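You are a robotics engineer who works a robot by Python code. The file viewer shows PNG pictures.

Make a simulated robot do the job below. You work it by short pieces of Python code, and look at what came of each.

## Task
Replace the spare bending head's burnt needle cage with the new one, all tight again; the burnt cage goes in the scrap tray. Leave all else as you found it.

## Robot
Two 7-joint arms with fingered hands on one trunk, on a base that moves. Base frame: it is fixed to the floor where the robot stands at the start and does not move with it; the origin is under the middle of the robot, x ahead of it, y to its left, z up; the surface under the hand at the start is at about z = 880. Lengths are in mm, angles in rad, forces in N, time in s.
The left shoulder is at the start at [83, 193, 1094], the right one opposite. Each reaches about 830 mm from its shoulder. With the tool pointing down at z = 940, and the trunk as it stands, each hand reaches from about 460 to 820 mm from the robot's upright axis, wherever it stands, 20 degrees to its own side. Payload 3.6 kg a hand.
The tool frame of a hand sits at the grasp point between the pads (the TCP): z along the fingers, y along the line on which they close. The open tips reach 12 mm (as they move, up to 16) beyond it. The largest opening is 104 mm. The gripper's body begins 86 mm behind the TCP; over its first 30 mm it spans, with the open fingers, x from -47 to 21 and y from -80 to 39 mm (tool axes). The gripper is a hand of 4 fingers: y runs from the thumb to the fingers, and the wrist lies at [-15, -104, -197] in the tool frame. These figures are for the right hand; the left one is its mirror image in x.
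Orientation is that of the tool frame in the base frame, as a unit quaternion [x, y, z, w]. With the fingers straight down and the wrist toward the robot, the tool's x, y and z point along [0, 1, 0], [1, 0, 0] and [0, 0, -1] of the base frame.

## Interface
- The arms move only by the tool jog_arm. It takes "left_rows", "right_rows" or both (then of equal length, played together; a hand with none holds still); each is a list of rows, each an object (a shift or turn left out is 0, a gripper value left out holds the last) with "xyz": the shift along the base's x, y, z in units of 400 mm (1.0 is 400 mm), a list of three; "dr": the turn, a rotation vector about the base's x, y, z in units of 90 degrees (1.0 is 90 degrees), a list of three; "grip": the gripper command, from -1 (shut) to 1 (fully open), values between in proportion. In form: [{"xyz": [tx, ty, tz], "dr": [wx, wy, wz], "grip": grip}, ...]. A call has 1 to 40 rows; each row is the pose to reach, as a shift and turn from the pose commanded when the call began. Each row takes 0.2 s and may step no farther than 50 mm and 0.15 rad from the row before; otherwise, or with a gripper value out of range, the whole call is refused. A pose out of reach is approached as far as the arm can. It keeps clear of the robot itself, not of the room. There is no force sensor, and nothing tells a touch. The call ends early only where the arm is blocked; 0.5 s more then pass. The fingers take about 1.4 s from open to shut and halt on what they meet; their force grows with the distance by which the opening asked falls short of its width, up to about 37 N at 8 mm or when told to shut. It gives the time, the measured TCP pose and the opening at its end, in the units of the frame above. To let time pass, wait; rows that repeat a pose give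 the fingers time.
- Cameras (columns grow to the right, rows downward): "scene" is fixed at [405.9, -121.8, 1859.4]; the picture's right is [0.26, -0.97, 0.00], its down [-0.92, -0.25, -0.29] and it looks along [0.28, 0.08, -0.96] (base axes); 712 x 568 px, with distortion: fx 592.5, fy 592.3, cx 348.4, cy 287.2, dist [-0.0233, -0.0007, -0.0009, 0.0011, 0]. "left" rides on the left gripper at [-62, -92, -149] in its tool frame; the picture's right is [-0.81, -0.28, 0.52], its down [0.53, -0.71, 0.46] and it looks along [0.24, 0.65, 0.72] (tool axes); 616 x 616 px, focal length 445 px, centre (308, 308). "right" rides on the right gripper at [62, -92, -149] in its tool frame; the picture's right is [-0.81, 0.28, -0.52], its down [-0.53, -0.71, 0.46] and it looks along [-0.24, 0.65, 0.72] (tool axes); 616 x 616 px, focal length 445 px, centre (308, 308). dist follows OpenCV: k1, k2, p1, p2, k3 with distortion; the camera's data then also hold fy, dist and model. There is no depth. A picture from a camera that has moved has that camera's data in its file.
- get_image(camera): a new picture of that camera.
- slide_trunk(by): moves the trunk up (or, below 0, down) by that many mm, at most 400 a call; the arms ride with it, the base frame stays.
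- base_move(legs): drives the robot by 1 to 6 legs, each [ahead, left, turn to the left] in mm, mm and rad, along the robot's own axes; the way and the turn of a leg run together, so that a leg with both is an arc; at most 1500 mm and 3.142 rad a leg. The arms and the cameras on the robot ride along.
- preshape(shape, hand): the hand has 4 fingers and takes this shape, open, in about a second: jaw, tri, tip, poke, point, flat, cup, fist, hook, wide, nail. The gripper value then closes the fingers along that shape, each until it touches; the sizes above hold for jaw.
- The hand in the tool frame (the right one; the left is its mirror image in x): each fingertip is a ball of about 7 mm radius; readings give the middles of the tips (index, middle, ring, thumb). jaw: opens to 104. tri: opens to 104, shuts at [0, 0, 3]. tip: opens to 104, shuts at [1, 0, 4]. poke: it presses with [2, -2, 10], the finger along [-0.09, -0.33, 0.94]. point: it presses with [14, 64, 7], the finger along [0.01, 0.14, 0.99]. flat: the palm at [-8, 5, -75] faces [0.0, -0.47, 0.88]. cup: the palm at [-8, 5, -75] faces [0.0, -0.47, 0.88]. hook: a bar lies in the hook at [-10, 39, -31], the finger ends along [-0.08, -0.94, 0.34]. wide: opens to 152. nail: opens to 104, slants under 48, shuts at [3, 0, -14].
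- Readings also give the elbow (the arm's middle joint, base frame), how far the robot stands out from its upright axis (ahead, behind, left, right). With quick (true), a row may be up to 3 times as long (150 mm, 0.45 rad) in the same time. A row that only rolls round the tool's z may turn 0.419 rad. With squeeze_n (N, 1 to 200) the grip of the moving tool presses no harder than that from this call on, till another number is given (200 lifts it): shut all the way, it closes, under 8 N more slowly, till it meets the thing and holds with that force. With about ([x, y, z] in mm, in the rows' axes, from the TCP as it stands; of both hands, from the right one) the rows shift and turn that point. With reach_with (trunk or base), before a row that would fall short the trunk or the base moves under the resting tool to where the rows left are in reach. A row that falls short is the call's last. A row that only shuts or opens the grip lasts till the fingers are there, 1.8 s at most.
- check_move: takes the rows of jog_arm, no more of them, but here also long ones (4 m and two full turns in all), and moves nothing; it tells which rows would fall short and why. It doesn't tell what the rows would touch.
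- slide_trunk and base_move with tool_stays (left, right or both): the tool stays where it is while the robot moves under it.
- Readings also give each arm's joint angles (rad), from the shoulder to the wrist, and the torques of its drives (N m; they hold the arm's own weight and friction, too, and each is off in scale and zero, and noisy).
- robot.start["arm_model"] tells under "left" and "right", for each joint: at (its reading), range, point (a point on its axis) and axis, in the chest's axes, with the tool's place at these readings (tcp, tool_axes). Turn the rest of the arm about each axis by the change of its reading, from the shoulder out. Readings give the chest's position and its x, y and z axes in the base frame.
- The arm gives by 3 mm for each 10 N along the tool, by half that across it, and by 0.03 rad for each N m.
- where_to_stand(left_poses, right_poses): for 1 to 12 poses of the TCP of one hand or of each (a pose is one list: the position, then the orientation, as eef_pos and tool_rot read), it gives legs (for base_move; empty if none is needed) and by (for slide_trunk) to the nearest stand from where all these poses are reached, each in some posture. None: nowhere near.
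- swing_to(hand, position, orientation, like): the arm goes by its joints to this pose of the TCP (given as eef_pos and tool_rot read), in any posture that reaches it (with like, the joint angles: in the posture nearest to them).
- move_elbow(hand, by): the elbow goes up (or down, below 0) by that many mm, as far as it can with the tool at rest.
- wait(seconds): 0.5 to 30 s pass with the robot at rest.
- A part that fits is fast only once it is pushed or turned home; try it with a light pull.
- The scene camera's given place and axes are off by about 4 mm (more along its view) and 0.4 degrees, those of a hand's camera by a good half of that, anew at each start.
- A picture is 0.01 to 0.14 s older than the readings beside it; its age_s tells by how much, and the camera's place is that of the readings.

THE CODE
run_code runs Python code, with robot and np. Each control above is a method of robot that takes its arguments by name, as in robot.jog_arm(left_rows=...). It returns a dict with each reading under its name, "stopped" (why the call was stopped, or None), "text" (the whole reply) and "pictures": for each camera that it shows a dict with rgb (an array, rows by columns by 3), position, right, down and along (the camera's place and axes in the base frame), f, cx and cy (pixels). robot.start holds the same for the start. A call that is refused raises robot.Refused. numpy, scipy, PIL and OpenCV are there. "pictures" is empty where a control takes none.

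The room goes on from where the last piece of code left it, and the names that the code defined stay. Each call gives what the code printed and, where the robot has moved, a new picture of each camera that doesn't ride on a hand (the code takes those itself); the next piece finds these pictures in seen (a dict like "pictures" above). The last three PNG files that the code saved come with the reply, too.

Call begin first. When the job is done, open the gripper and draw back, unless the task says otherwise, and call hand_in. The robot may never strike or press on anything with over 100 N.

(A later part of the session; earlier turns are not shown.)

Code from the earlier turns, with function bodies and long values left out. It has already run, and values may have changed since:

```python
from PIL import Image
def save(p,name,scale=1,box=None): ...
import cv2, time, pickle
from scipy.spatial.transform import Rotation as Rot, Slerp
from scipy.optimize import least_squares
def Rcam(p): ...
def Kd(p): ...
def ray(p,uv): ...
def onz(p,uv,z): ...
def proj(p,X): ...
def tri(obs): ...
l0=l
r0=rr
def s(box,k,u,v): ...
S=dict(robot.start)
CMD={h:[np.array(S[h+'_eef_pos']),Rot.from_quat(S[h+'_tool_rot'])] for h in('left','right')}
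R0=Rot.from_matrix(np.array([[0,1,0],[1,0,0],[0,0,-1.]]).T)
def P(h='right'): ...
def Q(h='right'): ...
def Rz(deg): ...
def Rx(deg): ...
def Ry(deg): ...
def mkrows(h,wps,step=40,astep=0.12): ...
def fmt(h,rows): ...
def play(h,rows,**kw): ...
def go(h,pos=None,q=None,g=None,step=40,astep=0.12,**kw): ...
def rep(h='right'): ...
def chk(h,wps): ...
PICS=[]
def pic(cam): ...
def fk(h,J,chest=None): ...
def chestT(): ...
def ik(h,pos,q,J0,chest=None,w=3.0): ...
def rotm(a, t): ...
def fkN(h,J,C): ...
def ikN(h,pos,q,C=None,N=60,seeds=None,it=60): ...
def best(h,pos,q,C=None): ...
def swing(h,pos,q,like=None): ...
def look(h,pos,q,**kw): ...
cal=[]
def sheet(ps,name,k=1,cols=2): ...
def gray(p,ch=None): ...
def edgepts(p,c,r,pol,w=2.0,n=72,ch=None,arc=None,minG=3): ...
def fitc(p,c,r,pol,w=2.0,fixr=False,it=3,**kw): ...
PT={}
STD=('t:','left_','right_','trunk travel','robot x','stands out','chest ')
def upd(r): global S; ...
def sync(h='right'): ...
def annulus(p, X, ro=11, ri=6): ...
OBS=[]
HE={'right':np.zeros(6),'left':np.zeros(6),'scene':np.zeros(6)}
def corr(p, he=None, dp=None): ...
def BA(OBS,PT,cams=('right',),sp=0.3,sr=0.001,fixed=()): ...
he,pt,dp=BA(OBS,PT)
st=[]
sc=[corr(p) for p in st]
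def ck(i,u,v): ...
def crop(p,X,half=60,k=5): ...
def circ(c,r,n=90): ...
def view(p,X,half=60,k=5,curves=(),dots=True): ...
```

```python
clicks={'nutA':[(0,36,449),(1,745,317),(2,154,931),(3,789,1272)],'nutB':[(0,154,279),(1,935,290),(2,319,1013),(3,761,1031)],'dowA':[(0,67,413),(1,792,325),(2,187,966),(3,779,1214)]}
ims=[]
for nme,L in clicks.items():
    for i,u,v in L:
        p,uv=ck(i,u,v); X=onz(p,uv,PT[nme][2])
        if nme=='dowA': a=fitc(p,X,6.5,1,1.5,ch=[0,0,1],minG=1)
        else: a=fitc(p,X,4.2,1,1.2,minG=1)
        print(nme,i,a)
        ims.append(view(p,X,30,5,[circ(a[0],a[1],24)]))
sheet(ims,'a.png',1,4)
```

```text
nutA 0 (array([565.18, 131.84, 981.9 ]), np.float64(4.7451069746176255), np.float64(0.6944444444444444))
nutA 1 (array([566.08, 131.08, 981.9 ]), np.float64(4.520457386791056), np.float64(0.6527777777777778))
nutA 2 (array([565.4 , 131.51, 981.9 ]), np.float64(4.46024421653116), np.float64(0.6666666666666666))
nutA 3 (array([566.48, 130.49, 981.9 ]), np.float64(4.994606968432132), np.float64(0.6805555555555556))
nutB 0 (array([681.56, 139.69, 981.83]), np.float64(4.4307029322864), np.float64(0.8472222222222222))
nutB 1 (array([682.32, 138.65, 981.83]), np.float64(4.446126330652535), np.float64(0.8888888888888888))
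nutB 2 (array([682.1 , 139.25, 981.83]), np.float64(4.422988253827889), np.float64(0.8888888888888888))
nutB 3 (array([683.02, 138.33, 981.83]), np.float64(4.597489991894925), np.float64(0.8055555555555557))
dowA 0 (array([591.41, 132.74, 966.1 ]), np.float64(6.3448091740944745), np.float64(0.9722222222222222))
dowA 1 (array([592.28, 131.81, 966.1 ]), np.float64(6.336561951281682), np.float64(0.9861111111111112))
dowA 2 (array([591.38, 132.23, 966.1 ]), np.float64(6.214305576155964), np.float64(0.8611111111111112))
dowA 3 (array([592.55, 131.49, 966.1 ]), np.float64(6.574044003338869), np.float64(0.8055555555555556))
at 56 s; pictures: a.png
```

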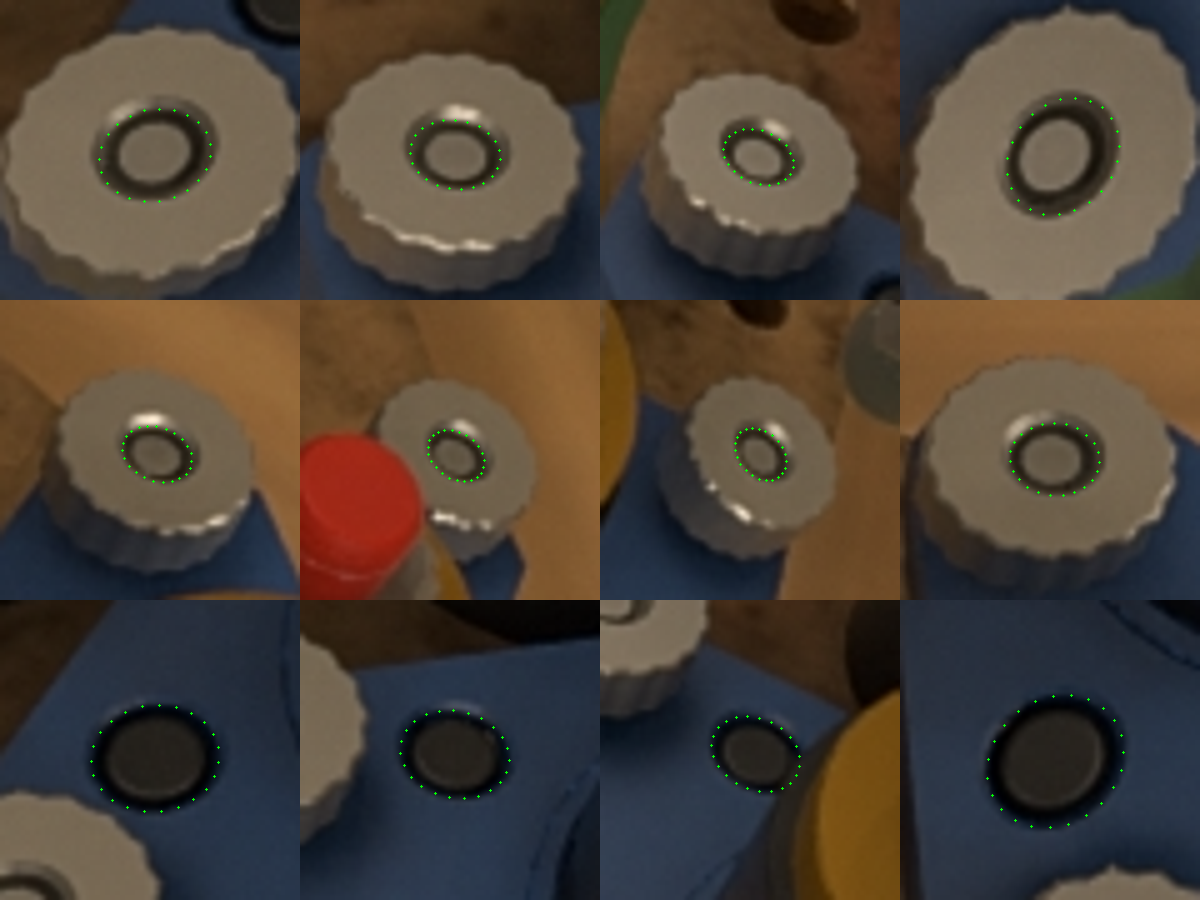

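```python
for nme,L in clicks.items():
    for i,u,v in L:
        p,uv=ck(i,u,v); X=onz(p,uv,PT[nme][2])
        if nme=='dowA': a=fitc(p,X,6.4,1,1.0,ch=[0,0,1],minG=1)
        else: a=fitc(p,X,3.1,-1,1.0,minG=1)
        print(nme,i,a)
        OBS.append((p['id'],nme,proj(p,a[0])))
def addcups(p0):
    p=corr(p0);out=[]
    for nme in ['c0','c1','c2','c3','c4','c5','tall']:
        X=PT[nme];uv=proj(p,X)
        if uv.min()<25 or uv.max()>590 or (X-p['position'])@p['along']<50: continue
        ro,ri=(11.5,6.7) if nme!='tall' else (15.5,10.5)
        v,X1=annulus(p,X,ro,ri)
        if v<50: continue
        a=fitc(p,X1,ro,-1,1.5)
        if a is not None and a[2]>0.8 and abs(a[1]-ro)<0.3: out.append((p['id'],nme,proj(p,a[0])))
    return out
for p in st: OBS+=addcups(p)
he,pt,dp=BA(OBS,PT,sp=0.5,sr=0.001)
```

```text
nutA 0 (array([565.33, 132.07, 981.9 ]), np.float64(3.035020471827885), np.float64(1.0))
nutA 1 (array([566.11, 130.87, 981.9 ]), np.float64(3.0529124497476285), np.float64(1.0))
nutA 2 (array([565.4, 131.3, 981.9]), np.float64(2.998229540917676), np.float64(1.0))
nutA 3 (array([566.73, 131.25, 981.9 ]), np.float64(3.0717954241103733), np.float64(1.0))
nutB 0 (array([681.31, 139.7 , 981.83]), np.float64(3.041207498862376), np.float64(1.0))
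nutB 1 (array([682.11, 138.49, 981.83]), np.float64(2.9596495768962687), np.float64(1.0))
nutB 2 (array([682.07, 139.04, 981.83]), np.float64(2.841007043665646), np.float64(1.0))
nutB 3 (array([683.  , 138.7 , 981.83]), np.float64(3.074811603437911), np.float64(1.0))
dowA 0 (array([591.41, 132.74, 966.1 ]), np.float64(6.344809020124128), np.float64(0.9722222222222222))
dowA 1 (array([592.28, 131.81, 966.1 ]), np.float64(6.336561948759388), np.float64(0.9861111111111112))
dowA 2 (array([591.41, 132.24, 966.1 ]), np.float64(6.228404468783601), np.float64(0.8472222222222222))
dowA 3 (array([592.56, 131.48, 966.1 ]), np.float64(6.564660667395823), np.float64(0.8194444444444444))
rms px 0.06098387348627285
right [-0.49  2.66  0.33] [-0.1   0.2  -0.01] sd [1.25 1.18 1.63]
dp [[ 4.    0.26 -0.68  0.09 -0.01 -0.01 -0.02]
 [ 5.   -0.34 -0.31  0.56  0.01  0.01 -0.04]
 [ 6.    0.33  0.07 -0.63 -0.   -0.01  0.02]
 [ 7.    0.6  -0.69 -0.14 -0.01 -0.01  0.01]
 [ 8.    0.27  0.32  0.4   0.02 -0.02 -0.03]
 [ 9.   -0.52  0.11 -0.66 -0.02  0.02  0.04]
 [10.    0.22  0.35  0.38  0.01 -0.   -0.01]
 [11.    0.29 -0.33 -0.14 -0.01 -0.01  0.05]
 [12.   -0.    0.15 -0.95  0.    0.01 -0.  ]
 [13.   -1.45  0.37 -0.36  0.01  0.03  0.01]
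 [14.   -0.42  0.45  0.76  0.01 -0.02  0.  ]
 [15.    0.47 -0.85  0.4  -0.01 -0.02 -0.04]
 [16.   -0.36  0.09  0.25  0.01  0.01 -0.  ]
 [17.    0.19  0.1  -0.6  -0.01  0.   -0.01]
 [18.   -0.51  0.08  0.16 -0.03  0.02  0.02]]
c0 [ 611.26 -142.35  896.57] sd [0.32 0.31 2.25]
c1 [ 614.71 -197.46  896.63] sd [0.35 0.34 2.27]
c2 [ 618.13 -252.58  896.65] sd [0.41 0.42 2.3 ]
c3 [ 551.2  -146.12  896.48] sd [0.36 0.32 2.25]
c4 [ 554.63 -201.23  896.52] sd [0.38 0.35 2.28]
c5 [ 557.99 -256.38  896.75] sd [0.43 0.44 2.33]
dowA [591.98 131.57 967.02] sd [0.49 0.48 2.46]
nutA [566.12 131.18 981.9 ] sd [0.51 0.48 2.45]
nutB [682.39 138.51 982.07] sd [0.59 0.52 2.42]
tall [ 722.82 -155.49  924.64] sd [0.52 0.39 2.28]
at 56 s; pictures: none, as the robot has not moved
```

```python
HE.update(he);PT.update(pt)
ids=sorted({o[0] for o in OBS}); DP={i:dp[k] for k,i in enumerate(ids)}
def C_(p): return corr(p,None,DP.get(p['id']))
sc=[C_(p) for p in st]
def fitmv(ps,c,r,pol,w=1.5,ch=None,far=None,near=None,it=3,minG=1,fix=()):
    # multi-view fit of a level circle: x,y,z,r
    x=np.r_[c,r].astype(float)
    for k in range(it):
        E=[]
        for p in ps:
            d=x[:2]-p['position'][:2];a0=np.degrees(np.arctan2(d[1],d[0]))
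            arc=(a0-far,a0+far) if far else (a0+180-near,a0+180+near) if near else None
            E.append(edgepts(p,x[:3],x[3],pol,w if k==0 else min(w,1.0),ch=ch,arc=arc,minG=minG))
        x0=x.copy()
        def f(a):
            out=[]
            for p,u in zip(ps,E):
                if len(u): X=onz(p,u,a[2]);out.append(np.hypot(X[:,0]-a[0],X[:,1]-a[1])-a[3])
            out.append(np.array([(a[i]-x0[i])*1000 for i in fix]))
            return np.concatenate(out)
        s_=least_squares(f,x,loss='cauchy',f_scale=0.2);x=s_.x
    return x,round(float(np.mean(np.abs(s_.fun)<0.3)),2)
print('washer',fitmv(sc,(626,100.3,1015),28.5,-1,3,ch=[1,0,-1.5]))
AX=np.array([626.2,100.3])
cv=[circ([*AX,1042],7.5,40),circ([*AX,1028],16,60),circ([*AX,1015],28.5),circ([*AX,1007],31),circ([*AX,967],33)]
sheet([view(p,PT['cap']-[0,0,35],80,4,cv) for p in sc],'a.png')
```

```text
washer (array([ 626.47,   99.74, 1015.52,   27.31]), 0.59)
at 56 s; pictures: a.png
```

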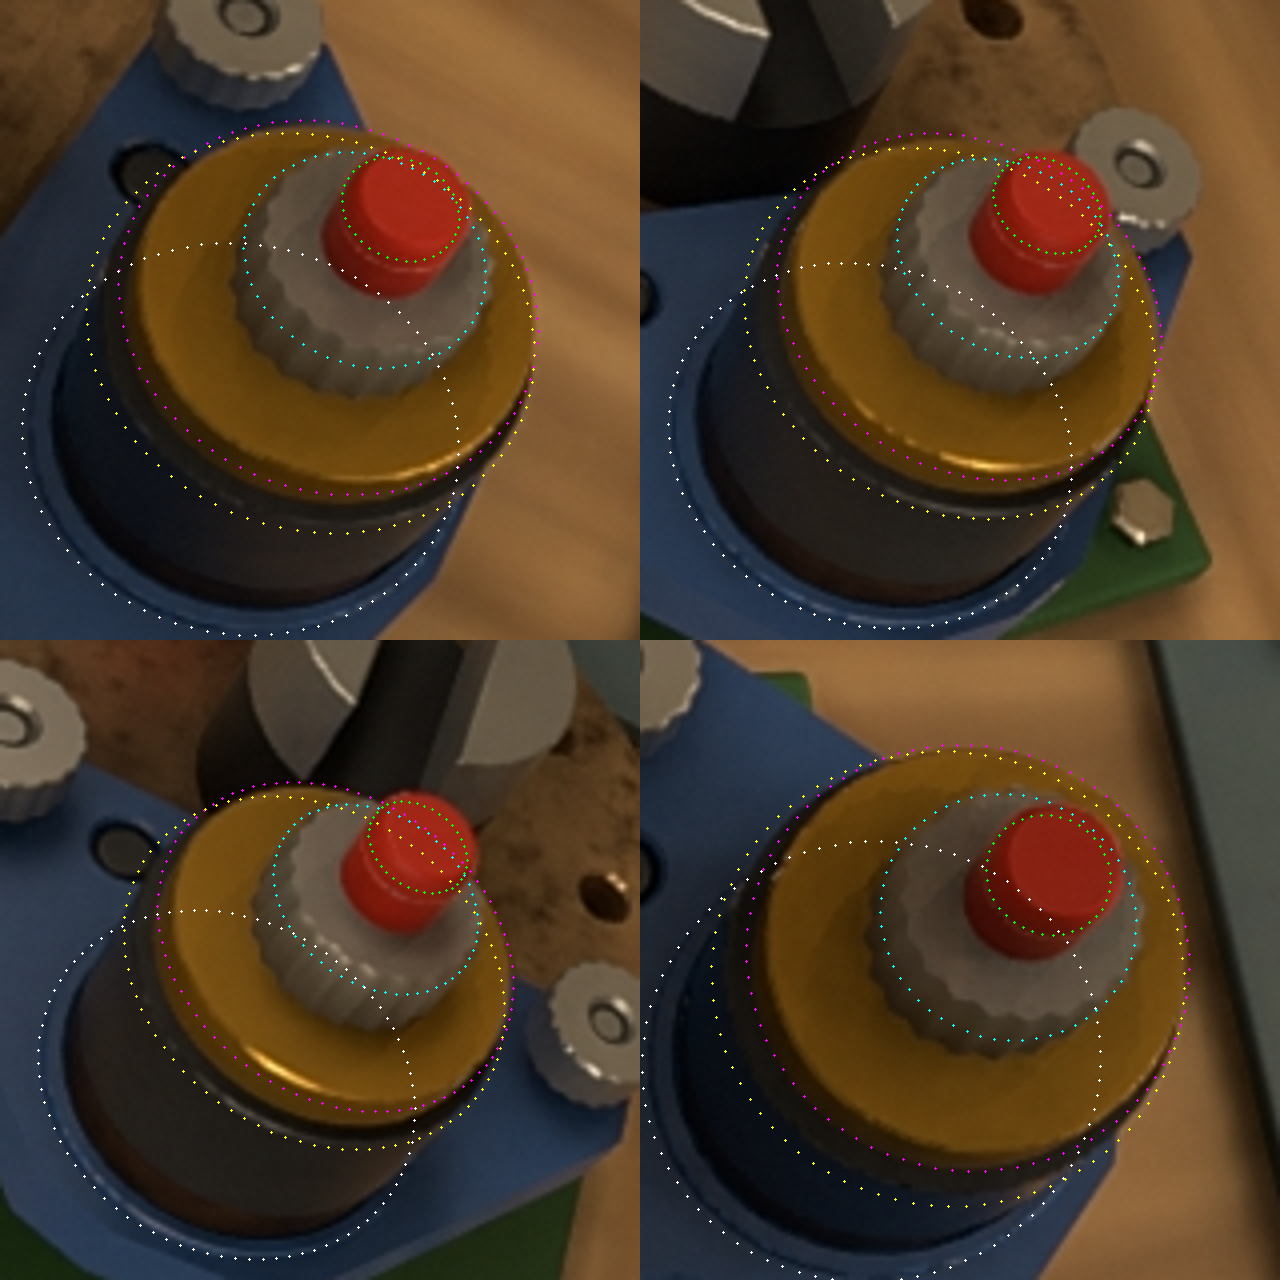

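```python
red=[1,-1,-1]
print('cap top',fitmv(sc,(626.4,100,1043.5),8,-1,2,ch=red,far=80))
print('cap bot',fitmv(sc,(626.4,100,1029),8.3,-1,2,ch=red,near=80))
print('washer top',fitmv(sc,(626.4,100,1015.5),27,-1,2,ch=[1,0,-1.5],far=85))
print('washer bot',fitmv(sc,(626.4,100,1008),27,-1,2,ch=[1,0,-1.5],near=80))
AX=np.array([626.5,99.8])
cv=[circ([*AX,1044],8,30),circ([*AX,1028.5],16,40),circ([*AX,1015.5],27,50),circ([*AX,1007.5],29.5,50),circ([*AX,976],29.5,50),circ([*AX,967],33,50)]
sheet([view(C_(p),[*AX,1005],65,5,cv) for p in (cal[2],cal[7])]+[view(C_(p),[*AX,1005],65,5) for p in (cal[2],cal[7])],'a.png')
```

```text
cap top (array([ 626.4 ,   99.85, 1044.99,    7.29]), 0.83)
cap bot (array([ 626.39,   99.82, 1032.26,    7.83]), 1.0)
washer top (array([ 626.56,   99.81, 1015.44,   27.27]), 0.64)
washer bot (array([ 626.37,   99.96, 1007.72,   26.5 ]), 0.75)
at 56 s; pictures: a.png
```

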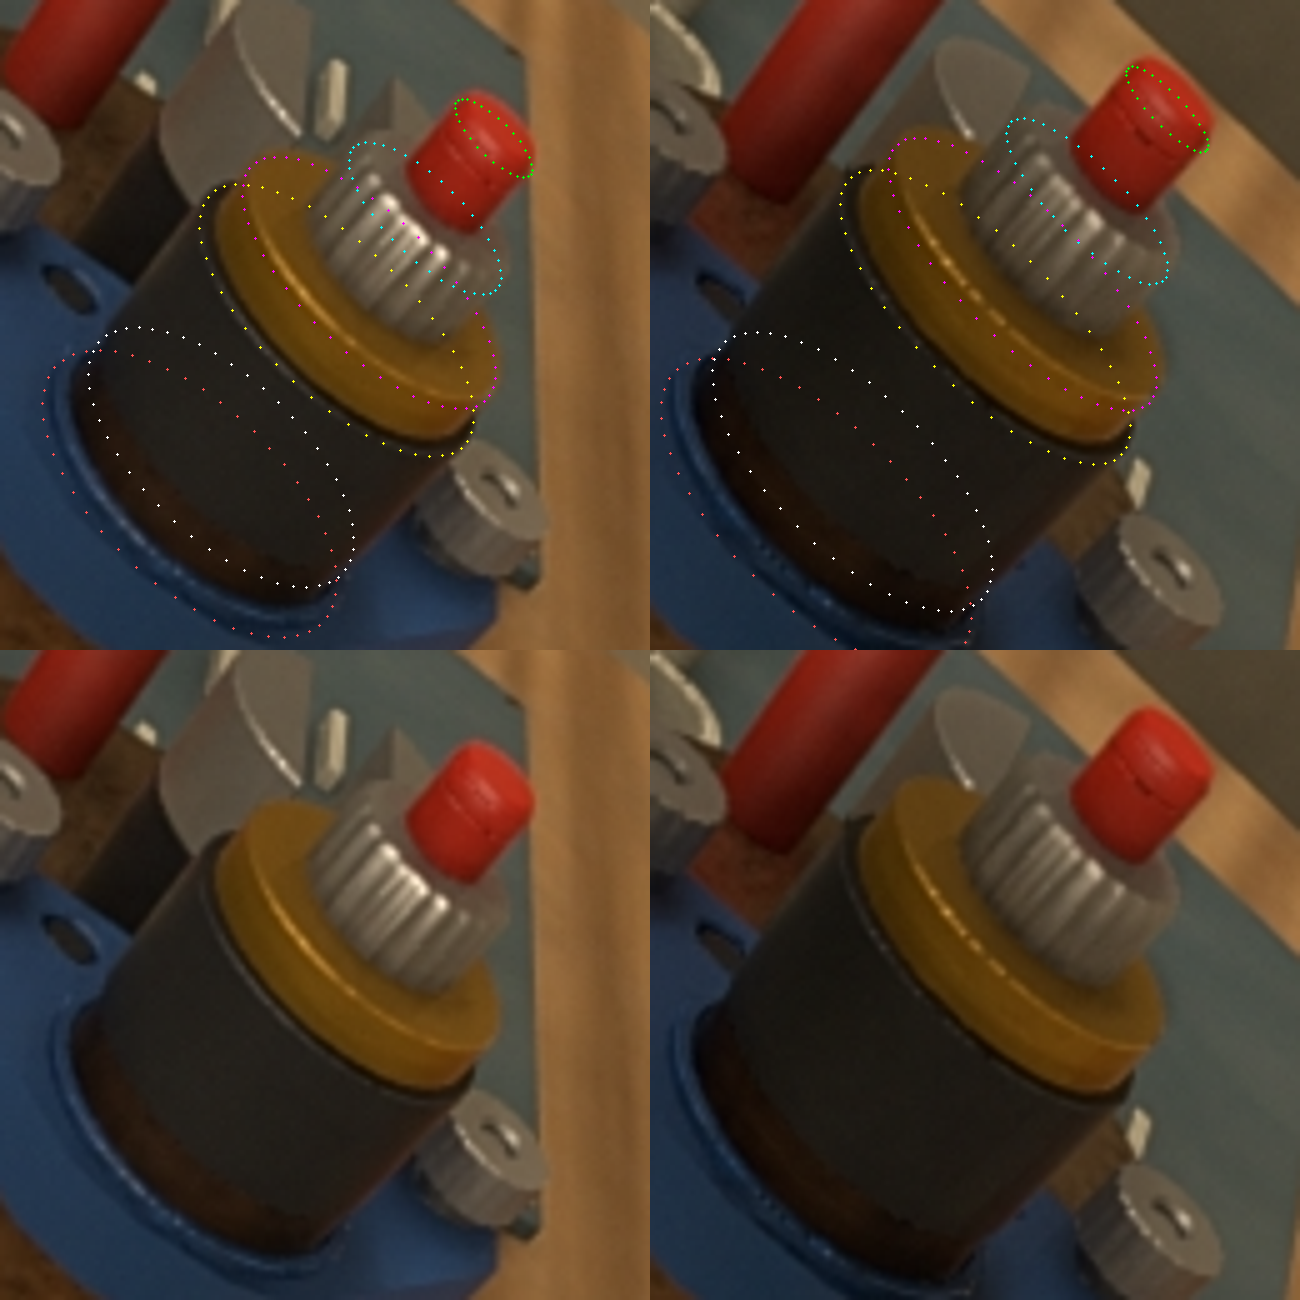

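```python
AX=np.array([626.45,99.85])
CT={}
for h,p in(('left',l0),('right',r0)):
    q=Rot.from_quat(robot.start[h+'_tool_rot']);t=np.array(robot.start[h+'_eef_pos'])
    CT[h]=(q.inv().apply(p['position']-t),q.inv().as_matrix()@Rcam(p))
print(CT)
def aim(h,c,target,uv,roll):
    c=np.array(c,float);d=np.array(target,float)-c;d/=np.linalg.norm(d)
    v=np.array([(uv[0]-308)/445.2,(uv[1]-308)/445.2,1]);v/=np.linalg.norm(v)
    vt=CT[h][1]@v
    q=Rot.align_vectors([d,[0,0,-1]],[vt,[0,0,1]],weights=[1e4,1])[0]
    q=Rot.from_rotvec(d*np.radians(roll))*q
    return c-q.apply(CT[h][0]),q
for c in [(600,380,1130),(540,370,1120)]:
  for roll in(-60,-30,0,30):
    pos,q=aim('left',c,[*AX,1010],(470,230),roll)
    print(c,roll,pos,'z',q.apply([0,0,1]),'wrist',pos+q.apply([15,-104,-197]),best('left',pos,q))
```

```text
{'left': (array([ -60.59,  -91.69, -148.22]), array([[-0.81,  0.53,  0.24],
       [-0.28, -0.71,  0.64],
       [ 0.52,  0.46,  0.72]])), 'right': (array([  62.2,  -91.6, -148.9]), array([[-0.81, -0.53, -0.24],
       [ 0.27, -0.71,  0.65],
       [-0.52,  0.46,  0.72]]))}
(600, 380, 1130) -60 [619.99 264.89 987.19] z [-0.49 -0.63 -0.6 ] wrist [ 636.55  457.25 1099.31] (array([ 1.22,  0.59, -0.69,  1.1 ,  1.86, -1.33, -0.11]), np.float64(0.6782498748864196), array([ 349.85,  499.56, 1093.85]))
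(600, 380, 1130) -30 [ 662.02  262.54 1001.92] z [-0.27 -0.52 -0.81] wrist [ 660.21  447.88 1126.42] (array([ 1.74,  0.66, -1.68,  0.99, -0.44,  0.99,  2.24]), np.float64(0.7655924947063233), array([ 387.12,  511.2 , 1199.97]))
(600, 380, 1130) 0 [ 691.21  251.63 1033.82] z [ 0.04 -0.46 -0.89] wrist [ 666.46  433.94 1160.32] (array([ 1.68,  0.65, -1.43,  1.01, -0.64,  1.  ,  1.87]), np.float64(0.9757740130359682), array([ 388.  ,  507.4 , 1192.28]))
(600, 380, 1130) 30 [ 699.74  235.08 1074.35] z [ 0.36 -0.46 -0.81] wrist [ 653.61  419.19 1191.94] (array([ 1.75,  0.7 , -1.46,  1.16, -0.56,  0.91,  1.41]), np.float64(1.098647464988283), array([ 382.71,  520.22, 1209.77]))
(540, 370, 1120) -60 [585.57 257.38 981.12] z [-0.34 -0.74 -0.58] wrist [ 559.5   452.27 1086.89] (array([ 0.98,  0.78, -0.66,  1.53,  1.82, -0.99,  0.16]), np.float64(0.9841878869123968), array([ 286.45,  549.19, 1075.61]))
(540, 370, 1120) -30 [626.98 264.55 996.06] z [-0.14 -0.59 -0.79] wrist [ 584.35  449.04 1114.37] (array([ 1.09,  0.74, -0.69,  1.45,  1.81, -0.97, -0.33]), np.float64(1.0358881247467013), array([ 310.09,  539.32, 1087.71]))
(540, 370, 1120) 0 [ 657.5   261.15 1028.4 ] z [ 0.15 -0.47 -0.87] wrist [ 593.08  437.84 1148.73] (array([ 1.16,  0.72, -0.68,  1.47,  1.79, -0.94, -0.76]), np.float64(1.0472316262370176), array([ 324.23,  533.52, 1097.59]))
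(540, 370, 1120) 30 [ 668.97  248.09 1069.47] z [ 0.46 -0.4  -0.79] wrist [ 583.36  421.68 1180.78] (array([ 1.76,  0.92, -1.57,  1.56, -0.61,  0.5 ,  1.57]), np.float64(0.9501899811093915), array([ 338.34,  572.09, 1217.51]))
at 56 s; pictures: none, as the robot has not moved
```

```python
_upd=upd
def upd(r):
    global S
    if 'right_eef_pos' in r or 'left_eef_pos' in r: S={**S,**{k:v for k,v in r.items() if k!='pictures'}}
    ex=[x for x in r['text'].split('\n') if not x.startswith(STD+('right joints allow','left joints allow'))]
    if ex: print('NOTE:',' | '.join(ex))
    if r.get('stopped'): print('STOPPED:',r['stopped'])
    return r
go('right',(600,20,1110),Rz(25)*R0); rep()
upd(robot.preshape(shape='fist',hand='left'))
upd(robot.preshape(shape='tip',hand='right')); print(S['right_fingertips'],S['right_width'])
LP,LQ=aim('left',(560,385,1130),[*AX,1010],(470,230),30); print(LP)
b=best('left',LP+[-40,80,170],LQ); print(b)
swing('left',LP+[-40,80,170],LQ,b[0]); rep('left')
```

```text
right pos [ 601.6   19.  1108.3] err [ 1.6 -1.  -1.7] rot err(deg) [ 0.11 -0.47  0.16] w 103.8 J [ 2.03  0.9  -1.53  1.94  1.29 -1.13  0.68] t 58.6
[[0.3, 58.0, 2.0], [-8.2, -3.1, -42.2], [-25.5, -6.7, -52.1], [1.2, -59.7, 2.1]] 97.7
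[ 678.49  254.05 1076.52]
(array([ 1.98,  1.05, -1.31,  1.47, -0.7 ,  1.02,  1.85]), np.float64(0.98675444355185), array([ 306.66,  598.86, 1270.52]))
left pos [ 639.3  334.3 1247.2] err [0.81 0.25 0.68] rot err(deg) [ 0.03 -0.13  0.02] w 0.0 J [ 1.95  1.05 -1.25  1.47 -0.74  1.03  1.87] t 65.4
at 65 s; pictures: scene
```

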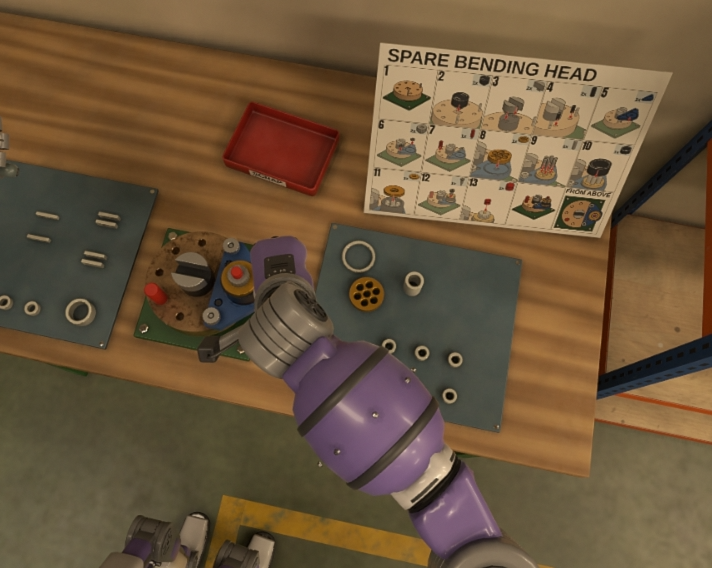

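```python
go('left',LP,LQ); rep('left')
def grip(g,h='right',n=1,**kw):
    r=play(h,[(CMD[h][0],CMD[h][1],g)]*n,**kw); return r
go('right',(626,100,1075),Rz(25)*R0)
ims=[]
for g in(0,-0.4,-0.65,-0.8,-1):
    grip(g); upd(robot.wait(seconds=0.5)); print(g,S['right_width'],S['right_fingertips'])
    if g in(-0.4,-1): ims+=[pic('right'),pic('left')]
sheet(ims,'a.png',1.1)
```

```text
left pos [ 682.4  253.4 1076. ] err [ 3.91 -0.65 -0.52] rot err(deg) [ 0.01 -0.1   0.13] w 0.0 J [ 1.64  0.85 -1.32  1.41 -0.76  0.73  1.61] t 68.9
0 50.9 [[0.5, 32.0, 4.4], [-9.2, -3.7, -46.4], [-24.9, -6.7, -55.1], [0.6, -34.2, 3.4]]
-0.4 31.5 [[0.7, 22.0, 4.9], [-9.2, -3.7, -46.4], [-24.9, -6.7, -55.1], [-1.6, -23.6, 3.0]]
-0.65 18.1 [[0.0, 15.1, 4.1], [-9.0, -4.6, -47.3], [-24.6, -6.9, -54.6], [0.0, -17.4, 3.0]]
-0.8 10.0 [[1.2, 11.1, 4.2], [-9.2, -3.8, -47.5], [-24.6, -7.3, -55.3], [0.1, -12.4, 2.5]]
-1 0.0 [[5.9, -16.8, -6.6], [-8.7, -0.6, -53.0], [-25.5, -6.9, -60.7], [-6.1, 10.7, -4.2]]
at 79 s; pictures: scene, a.png
```

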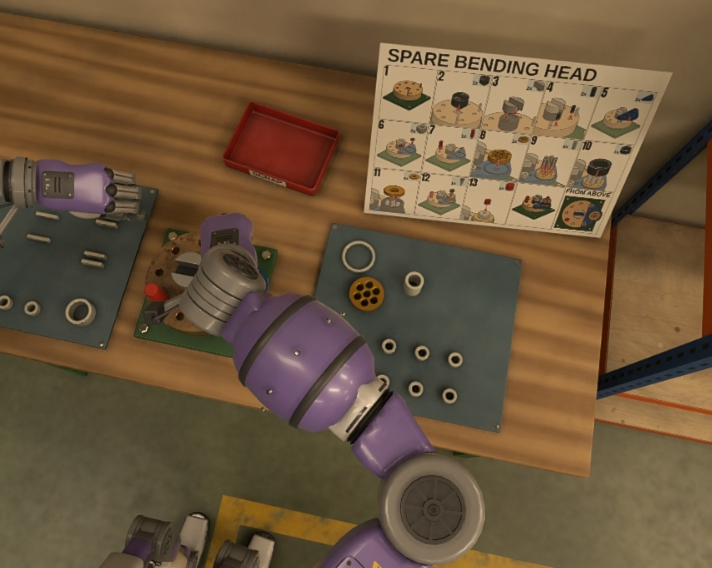

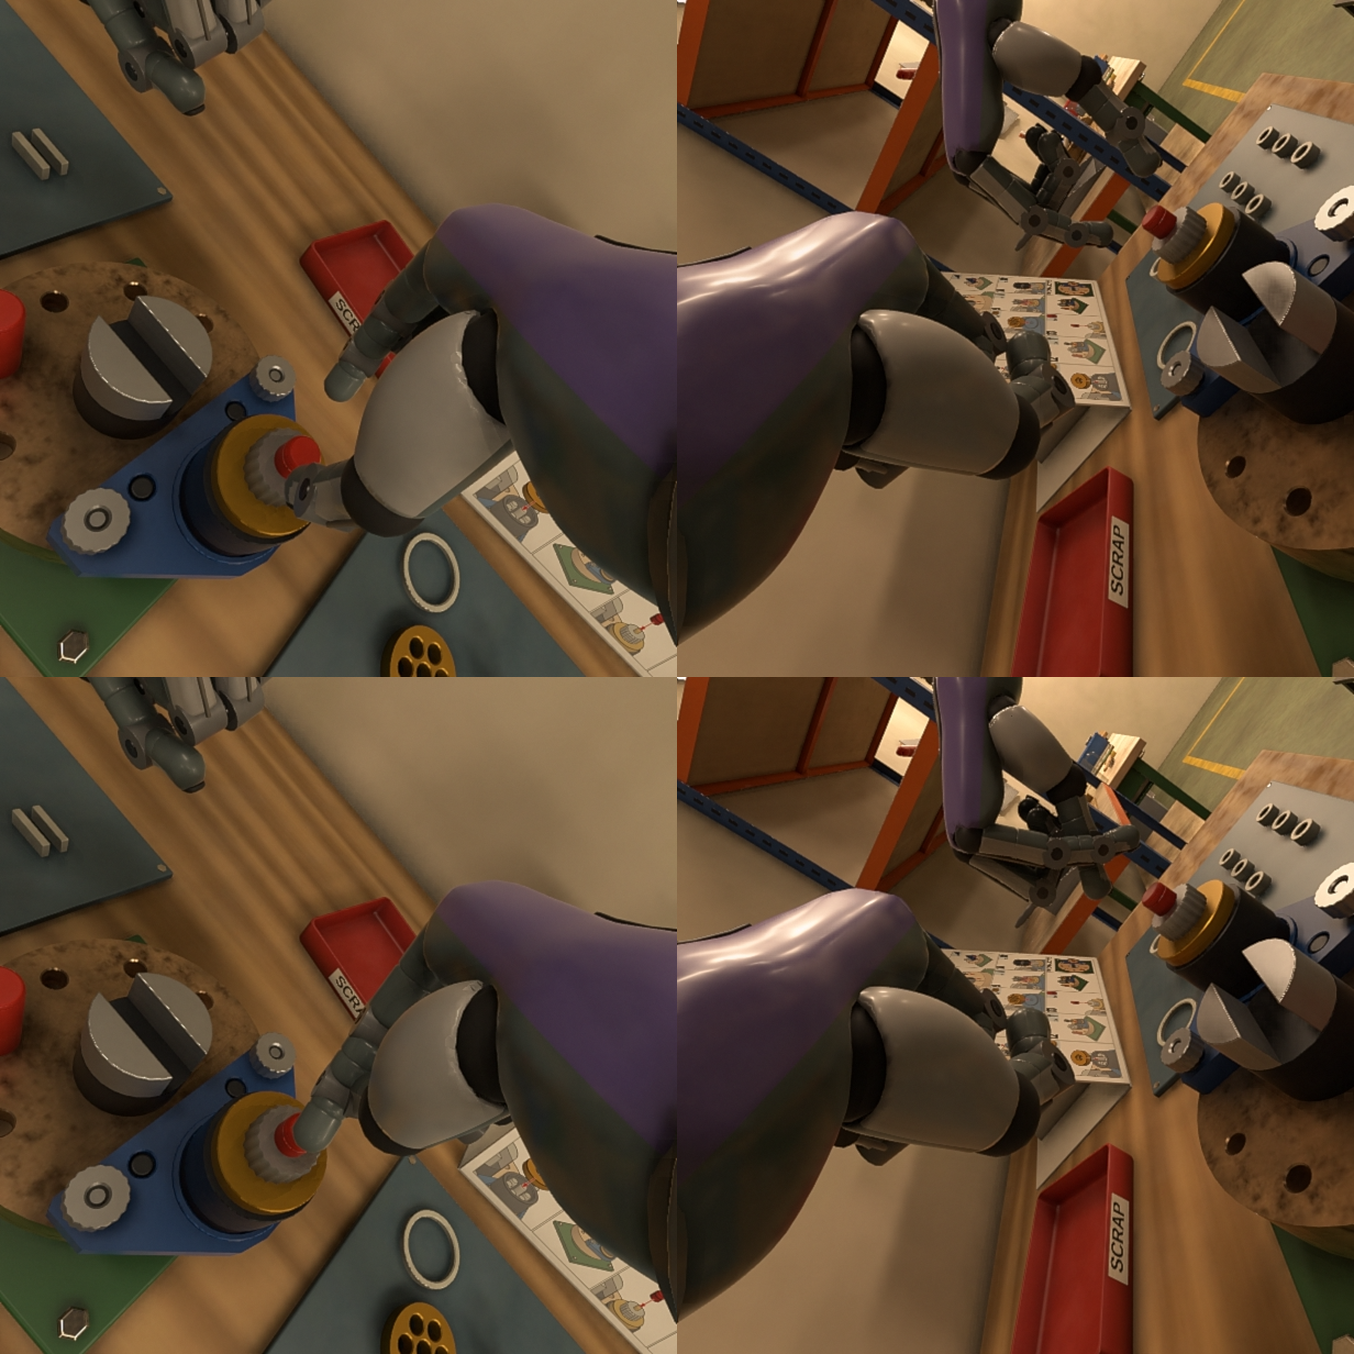

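```python
grip(0.2); 
go('right',(626,100,1090))
upd(robot.preshape(shape='tri',hand='right')); print(S['right_fingertips'],S['right_width'])
ims=[]
for g in(0.3,0,-0.4,-0.65,-0.8):
    grip(g); upd(robot.wait(seconds=0.5)); print(g,S['right_width'],S['right_fingertips'])
    if g in(-0.4,-0.8): ims+=[pic('right'),pic('left')]
def tips(h='right'): return P(h)+Q(h).apply(np.array(S[h+'_fingertips']))
rep()
sheet([view(corr(p),P(),100,3,[[t] for t in tips()] if i>1 else []) for i,p in enumerate(ims)],'a.png')
```

```text
[[8.0, 59.2, 3.3], [-9.0, 56.2, 3.9], [-25.5, -7.0, -55.9], [-0.1, -59.3, 2.5]] 97.7
0.3 68.2 [[8.3, 41.3, 3.6], [-8.2, 40.7, 4.0], [-25.2, -7.4, -54.6], [0.1, -42.4, 3.3]]
0 51.1 [[7.9, 32.7, 3.4], [-9.2, 33.3, 4.1], [-25.2, -7.4, -54.6], [0.3, -34.3, 3.2]]
-0.4 32.7 [[7.9, 21.4, 3.8], [-10.4, 22.2, 3.6], [-25.2, -7.4, -54.6], [-0.6, -22.6, 2.9]]
-0.65 17.0 [[7.8, 16.6, 4.3], [-9.3, 15.8, 4.3], [-24.4, -7.1, -56.3], [-0.1, -17.4, 3.5]]
-0.8 9.3 [[8.4, 11.8, 3.6], [-7.8, 12.2, 4.5], [-24.4, -7.1, -56.3], [-0.2, -13.7, 2.7]]
right pos [ 626.5  102.4 1087.8] err [ 0.5  2.4 -2.2] rot err(deg) [0.16 0.04 0.32] w 9.3 J [ 2.    0.64 -1.56  1.8   1.2  -1.13  0.8 ] t 90.7
at 91 s; pictures: scene, a.png
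```

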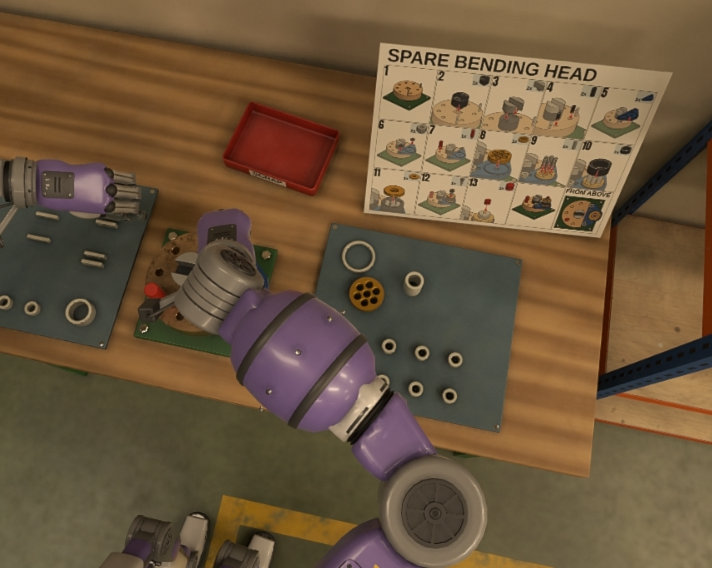

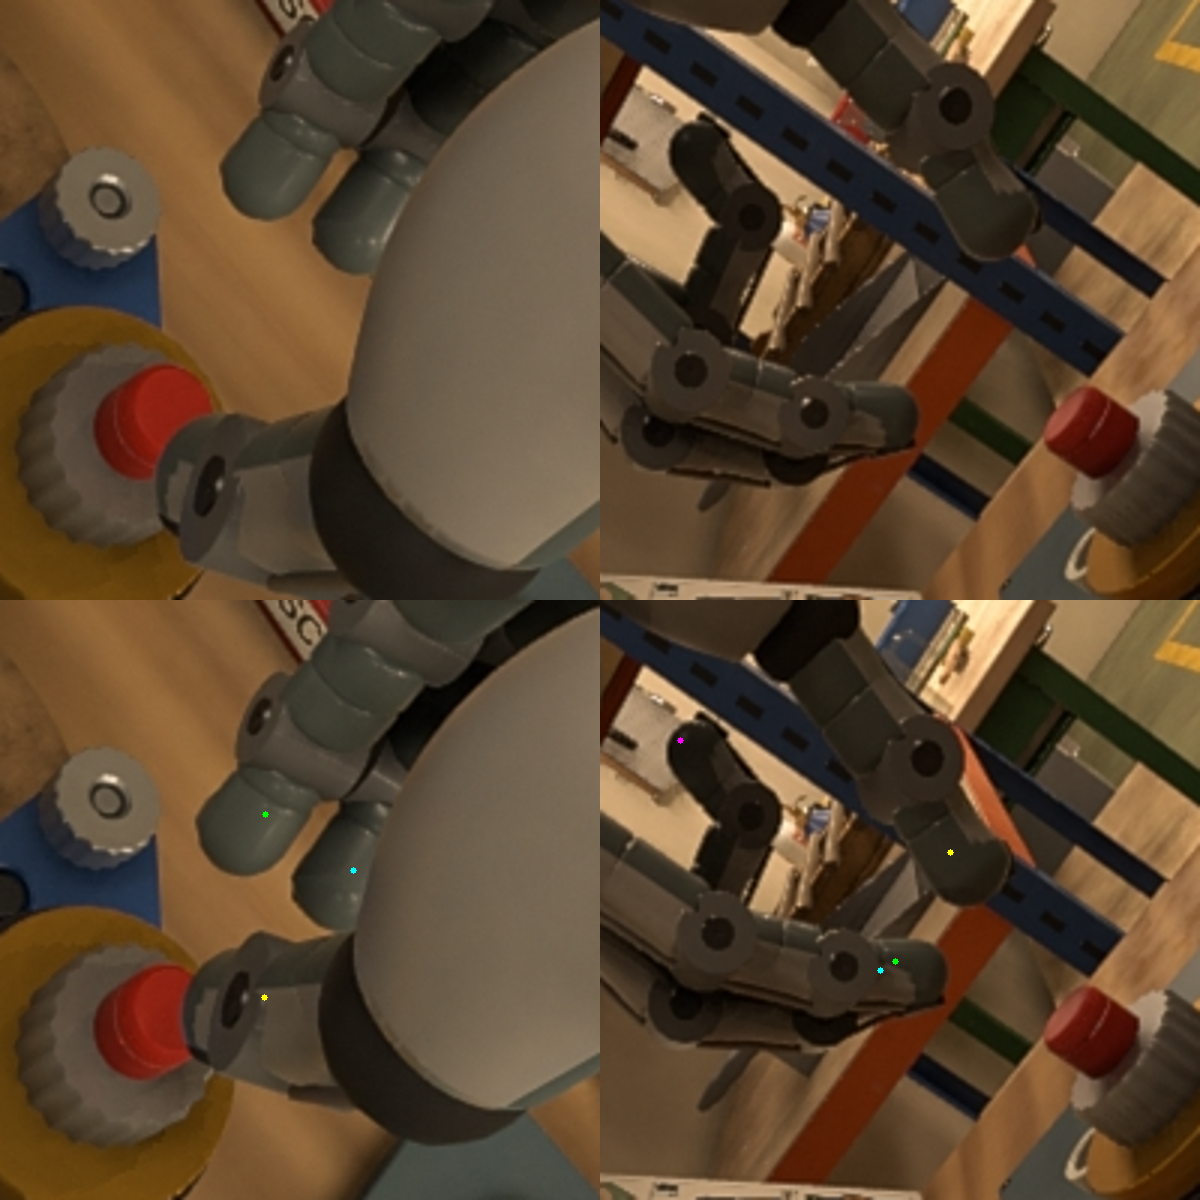

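```python
def upright(p,X,half=40,k=8,curves=(),gain=1.0,halfv=None):
    # virtual level-rolled camera looking at X; half in mm, k px per mm
    halfv=halfv or half
    X=np.array(X,float);o=np.array(p['position']);a=X-o;D=np.linalg.norm(a);a/=D
    r=np.cross(a,[0,0,1.]);r/=np.linalg.norm(r);d=np.cross(a,r)
    v=dict(position=o,right=r,down=d,along=a,f=D*k,cx=half*k,cy=halfv*k)
    uu,vv=np.meshgrid(np.arange(int(2*half*k)),np.arange(int(2*halfv*k)))
    W=X+((uu-half*k)/k)[...,None]*r+((vv-halfv*k)/k)[...,None]*d
    Xc=(W-o)@Rcam(p);x=Xc[...,0]/Xc[...,2];y=Xc[...,1]/Xc[...,2]
    if 'dist' in p:
        k1,k2,p1,p2,k3=p['dist'];r2=x*x+y*y;f_=1+k1*r2+k2*r2*r2
        x,y=x*f_+2*p1*x*y+p2*(r2+2*x*x),y*f_+p1*(r2+2*y*y)+2*p2*x*y
    im=cv2.remap(p['rgb'],(x*p['f']+p['cx']).astype('f4'),(y*p.get('fy',p['f'])+p['cy']).astype('f4'),cv2.INTER_CUBIC)
    if gain!=1: im=(255*(im/255.)**(1/gain)).astype('u1')
    v['clean']=im.copy()
    cols=[(0,255,0),(0,255,255),(255,0,255),(255,255,0),(255,255,255),(255,80,80)]
    for j,cv_ in enumerate(curves):
        uv=proj(v,np.array(cv_).reshape(-1,3))
        for q in uv: cv2.circle(im,(int(round(q[0])),int(round(q[1]))),1 if len(uv)>3 else 3,cols[j%6],-1)
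    v['rgb']=im
    return v
pl=corr(ims[3])
cv=[circ([*AX,1044.5],7.5,30),circ([*AX,1031],16,40),circ([*AX,1016],27,50),np.r_[circ(PT['nutA'],3,12),circ(PT['nutB'],3,12),circ(PT['dowA'],6.4,20)],np.concatenate([circ(PT['c%d'%i],11.5,20) for i in range(6)])]
v=upright(pl,[*AX,1030],90,7,cv,1.3); save(v,'a.png')
```

```text
at 91 s; pictures: a.png
```

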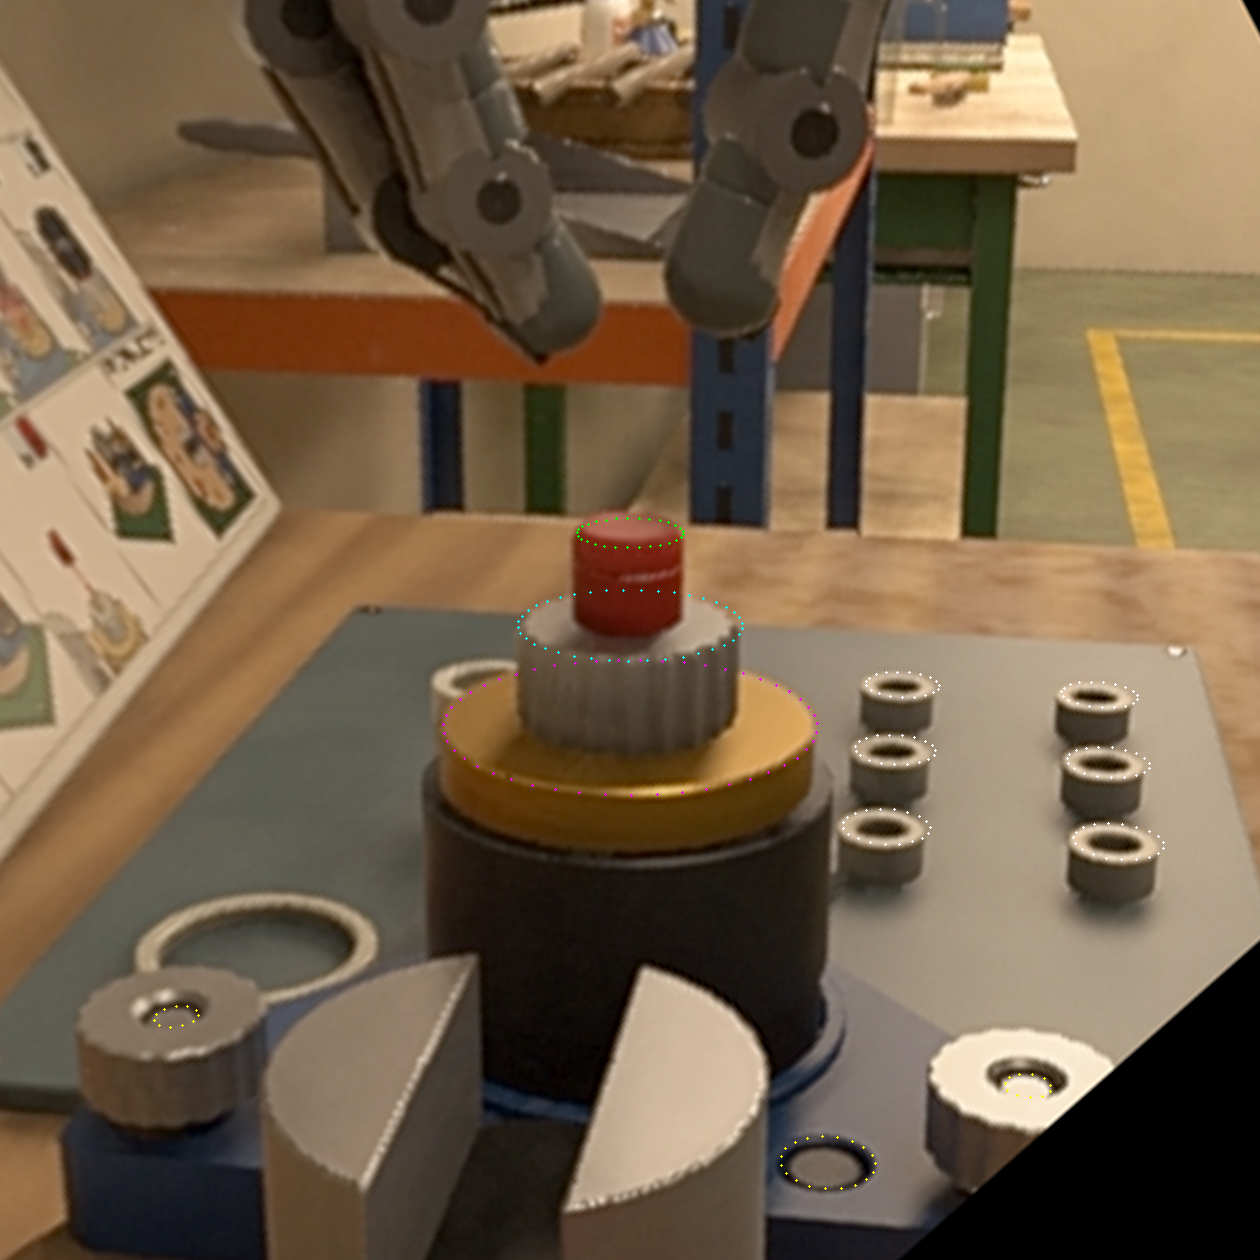

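```python
pr=corr(ims[2])
_,box=crop(pr,P(),100,3)
Xi,res=tri([(pr,s(box,3,246,827-600)),(v,np.array([555,303.]))]); print('index ball',Q().inv().apply(Xi-P()),res)
def onplane(p,uv,X0,n):
    d=ray(p,uv);o=np.array(p['position']);return o+d*((np.array(X0)-o)@n)/(d@n)
nx=Q().apply([1,0,0])
for nme,uv,x in[('idx ball',(555,303),8.4),('idx nail',(543,362),8.4),('thumb ball',(722,278),0),('thumb low',(728,338),0),('thumb in',(666,272),0),('idx in',(602,298),8.4)]:
    print(nme,Q().inv().apply(onplane(v,np.array(uv,float),P()+nx*x,nx)-P()))
# new cage, ring, mat
cc=[C_(p) for p in cal]
gold=[1,0,-1.5]
use=[cc[i] for i in(0,1,5,8,9,10)]
X,_=tri([(cc[0],np.array([146,257])/1.1),(cc[1],np.array([921-677,262])/1.1)]);print(X)
print('cage top',fitmv(use,X,28,-1,3,ch=gold,far=80))
X2,_=tri([(cc[0],np.array([151,190])/1.1),(cc[1],np.array([969-677,229])/1.1)]);print(X2)
print('ring outer',fitmv(use,X2,27,-1,3,far=80));print('ring inner',fitmv(use,X2,22,1,3,near=80))
print('cup bottom',fitmv([cc[i] for i in(0,1,2,4,5)],PT['c0']-[0,0,10],11.5,-1,2.5,near=80,fix=(3,)))
print('tall bottom',fitmv([cc[i] for i in(0,3,4,5)],[*PT['tall'][:2],886],15.5,-1,2.5,near=80,fix=(3,)))
```

```text
index ball [ 8.7  11.4   8.46] [array([-0.2,  0.2]), array([-0.7, -0.6])]
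idx ball [ 8.4  11.25  8.59]
idx nail [ 8.4  12.93 16.26]
thumb ball [ -0.   -13.41   7.56]
thumb low [ -0.   -14.38  15.81]
thumb in [ 0.   -5.59  6.47]
idx in [8.4  5.01 8.17]
[685.63 -83.61 897.5 ]
cage top (array([688.28, -83.99, 896.52,  28.88]), 0.8)
[751.12 -52.49 888.54]
ring outer (array([752.06, -52.84, 890.28,  28.53]), 0.77)
ring inner (array([751.66, -53.  , 890.13,  23.9 ]), 0.91)
cup bottom (array([ 611.34, -142.33,  885.41,   11.5 ]), 1.0)
tall bottom (array([ 723.06, -155.44,  885.54,   15.5 ]), 0.89)
at 91 s; pictures: none, as the robot has not moved
```

```python
PT['ring']=np.array([751.85,-52.9,890.2])
u=(PT['nutB']-PT['nutA']);u[2]=0;u/=np.linalg.norm(u)
mid=(PT['nutA']+PT['nutB'])/2
PT['dowB']=PT['dowA']+2*u*((mid-PT['dowA'])@u)
LM={'nutA':(3.05,-1,None),'nutB':(3.0,-1,None),'dowA':(6.35,1,[0,0,1]),'dowB':(6.35,1,[0,0,1]),'tall':(15.5,-1,None),'ring':(28.5,-1,None)}
for i in range(6): LM['c%d'%i]=(11.5,-1,None)
def landmarks(p,names=None,qmin=0.72,w=1.6):
    out=[]
    for nme in (names or LM):
        r,pol,ch=LM[nme];X=PT[nme]
        if (X-p['position'])@p['along']<50: continue
        uv=proj(p,X)
        if uv.min()<12 or uv.max()>604: continue
        a=fitc(p,X,r,pol,min(w,r*0.45),ch=ch,minG=4 if ch is None else 2)
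        if a is None or a[2]<qmin or abs(a[1]-r)>0.3 or np.linalg.norm(a[0]-X)>3: continue
        out.append((nme,proj(p,a[0])))
    return out
def locate(p0,verbose=False,names=None,sr=0.0006):
    dp=np.zeros(6)
    for k in range(2):
        p=corr(p0,None,dp);L=landmarks(p,names)
        if not L: break
        X=np.array([PT[n] for n,_ in L]);U=np.array([u for _,u in L])
        s_=least_squares(lambda d:np.r_[(proj(corr(p0,None,d),X)-U).ravel()/0.25,d/np.r_[[0.6]*3,[sr]*3]],dp,loss='soft_l1',x_scale=np.r_[[1]*3,[.002]*3]);dp=s_.x
    p=corr(p0,None,dp);p['tcp']=p0['tcp']+dp[:3];p['Q']=Rot.from_rotvec(dp[3:])*Rot.from_quat(p0['q']);p['L']=[n for n,_ in L];p['dp']=dp
    if verbose: print('  loc',p0['cam'],p['L'],'dp',dp[:3],'tcp',p['tcp'],'res',np.round(np.abs(s_.fun[:2*len(L)]).max()*0.25,2) if L else None)
    return p
def see(cam='right',verbose=True): return locate(pic(cam),verbose)
def servo(target,q=None,tol=0.4,n=4,h='right',verbose=True,**kw):
    target=np.array(target,float)
    for k in range(n):
        p=see(h,False);e=target-p['tcp']
        er=(q*p['Q'].inv()).as_rotvec() if q is not None else np.zeros(3)
        if verbose: print('  servo e',e,'rot',np.degrees(er),p['L'])
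        if (np.abs(e).max()<tol and np.degrees(np.linalg.norm(er))<0.5) or k==n-1: break
        go(h,CMD[h][0]+e,Rot.from_rotvec(er if np.degrees(np.linalg.norm(er))>0.4 else 0*er)*CMD[h][1],**kw)
    return p
grip(-0.35)
q=Rz(25)*R0
def tcpfor(X,q,off): return np.array(X,float)-q.apply(off)
T=tcpfor([*AX,1070],q,[-0.4,0.85,0])
go('right',T,q)
p=servo(T,q); rep()
pl=see('left')
```

```text
servo e [-1.98 -1.34  4.26] rot [-0.18 -0.03 -0.36] ['nutA', 'nutB', 'dowA', 'dowB', 'ring']
  servo e [ 1.14 -1.14  0.37] rot [ 0.08 -0.07  0.2 ] ['nutA', 'nutB', 'dowA', 'dowB', 'ring']
  servo e [ 0.48  2.31 -0.14] rot [ 0.08 -0.06  0.16] ['nutA', 'nutB', 'dowA', 'dowB', 'ring']
  servo e [-0.04 -2.03 -1.12] rot [ 0.08 -0.06  0.16] ['nutA', 'nutB', 'dowA', 'dowB', 'ring']
right pos [ 626.4  100.9 1072. ] err [ 1.25  1.23 -2.48] rot err(deg) [0.08 0.09 0.17] w 31.2 J [ 1.97  0.65 -1.57  1.8   1.16 -1.12  0.82] t 93.9
  loc left ['nutA'] dp [-0.17 -0.12  0.21] tcp [ 682.03  253.98 1078.01] res 0.03
at 94 s; pictures: scene
```

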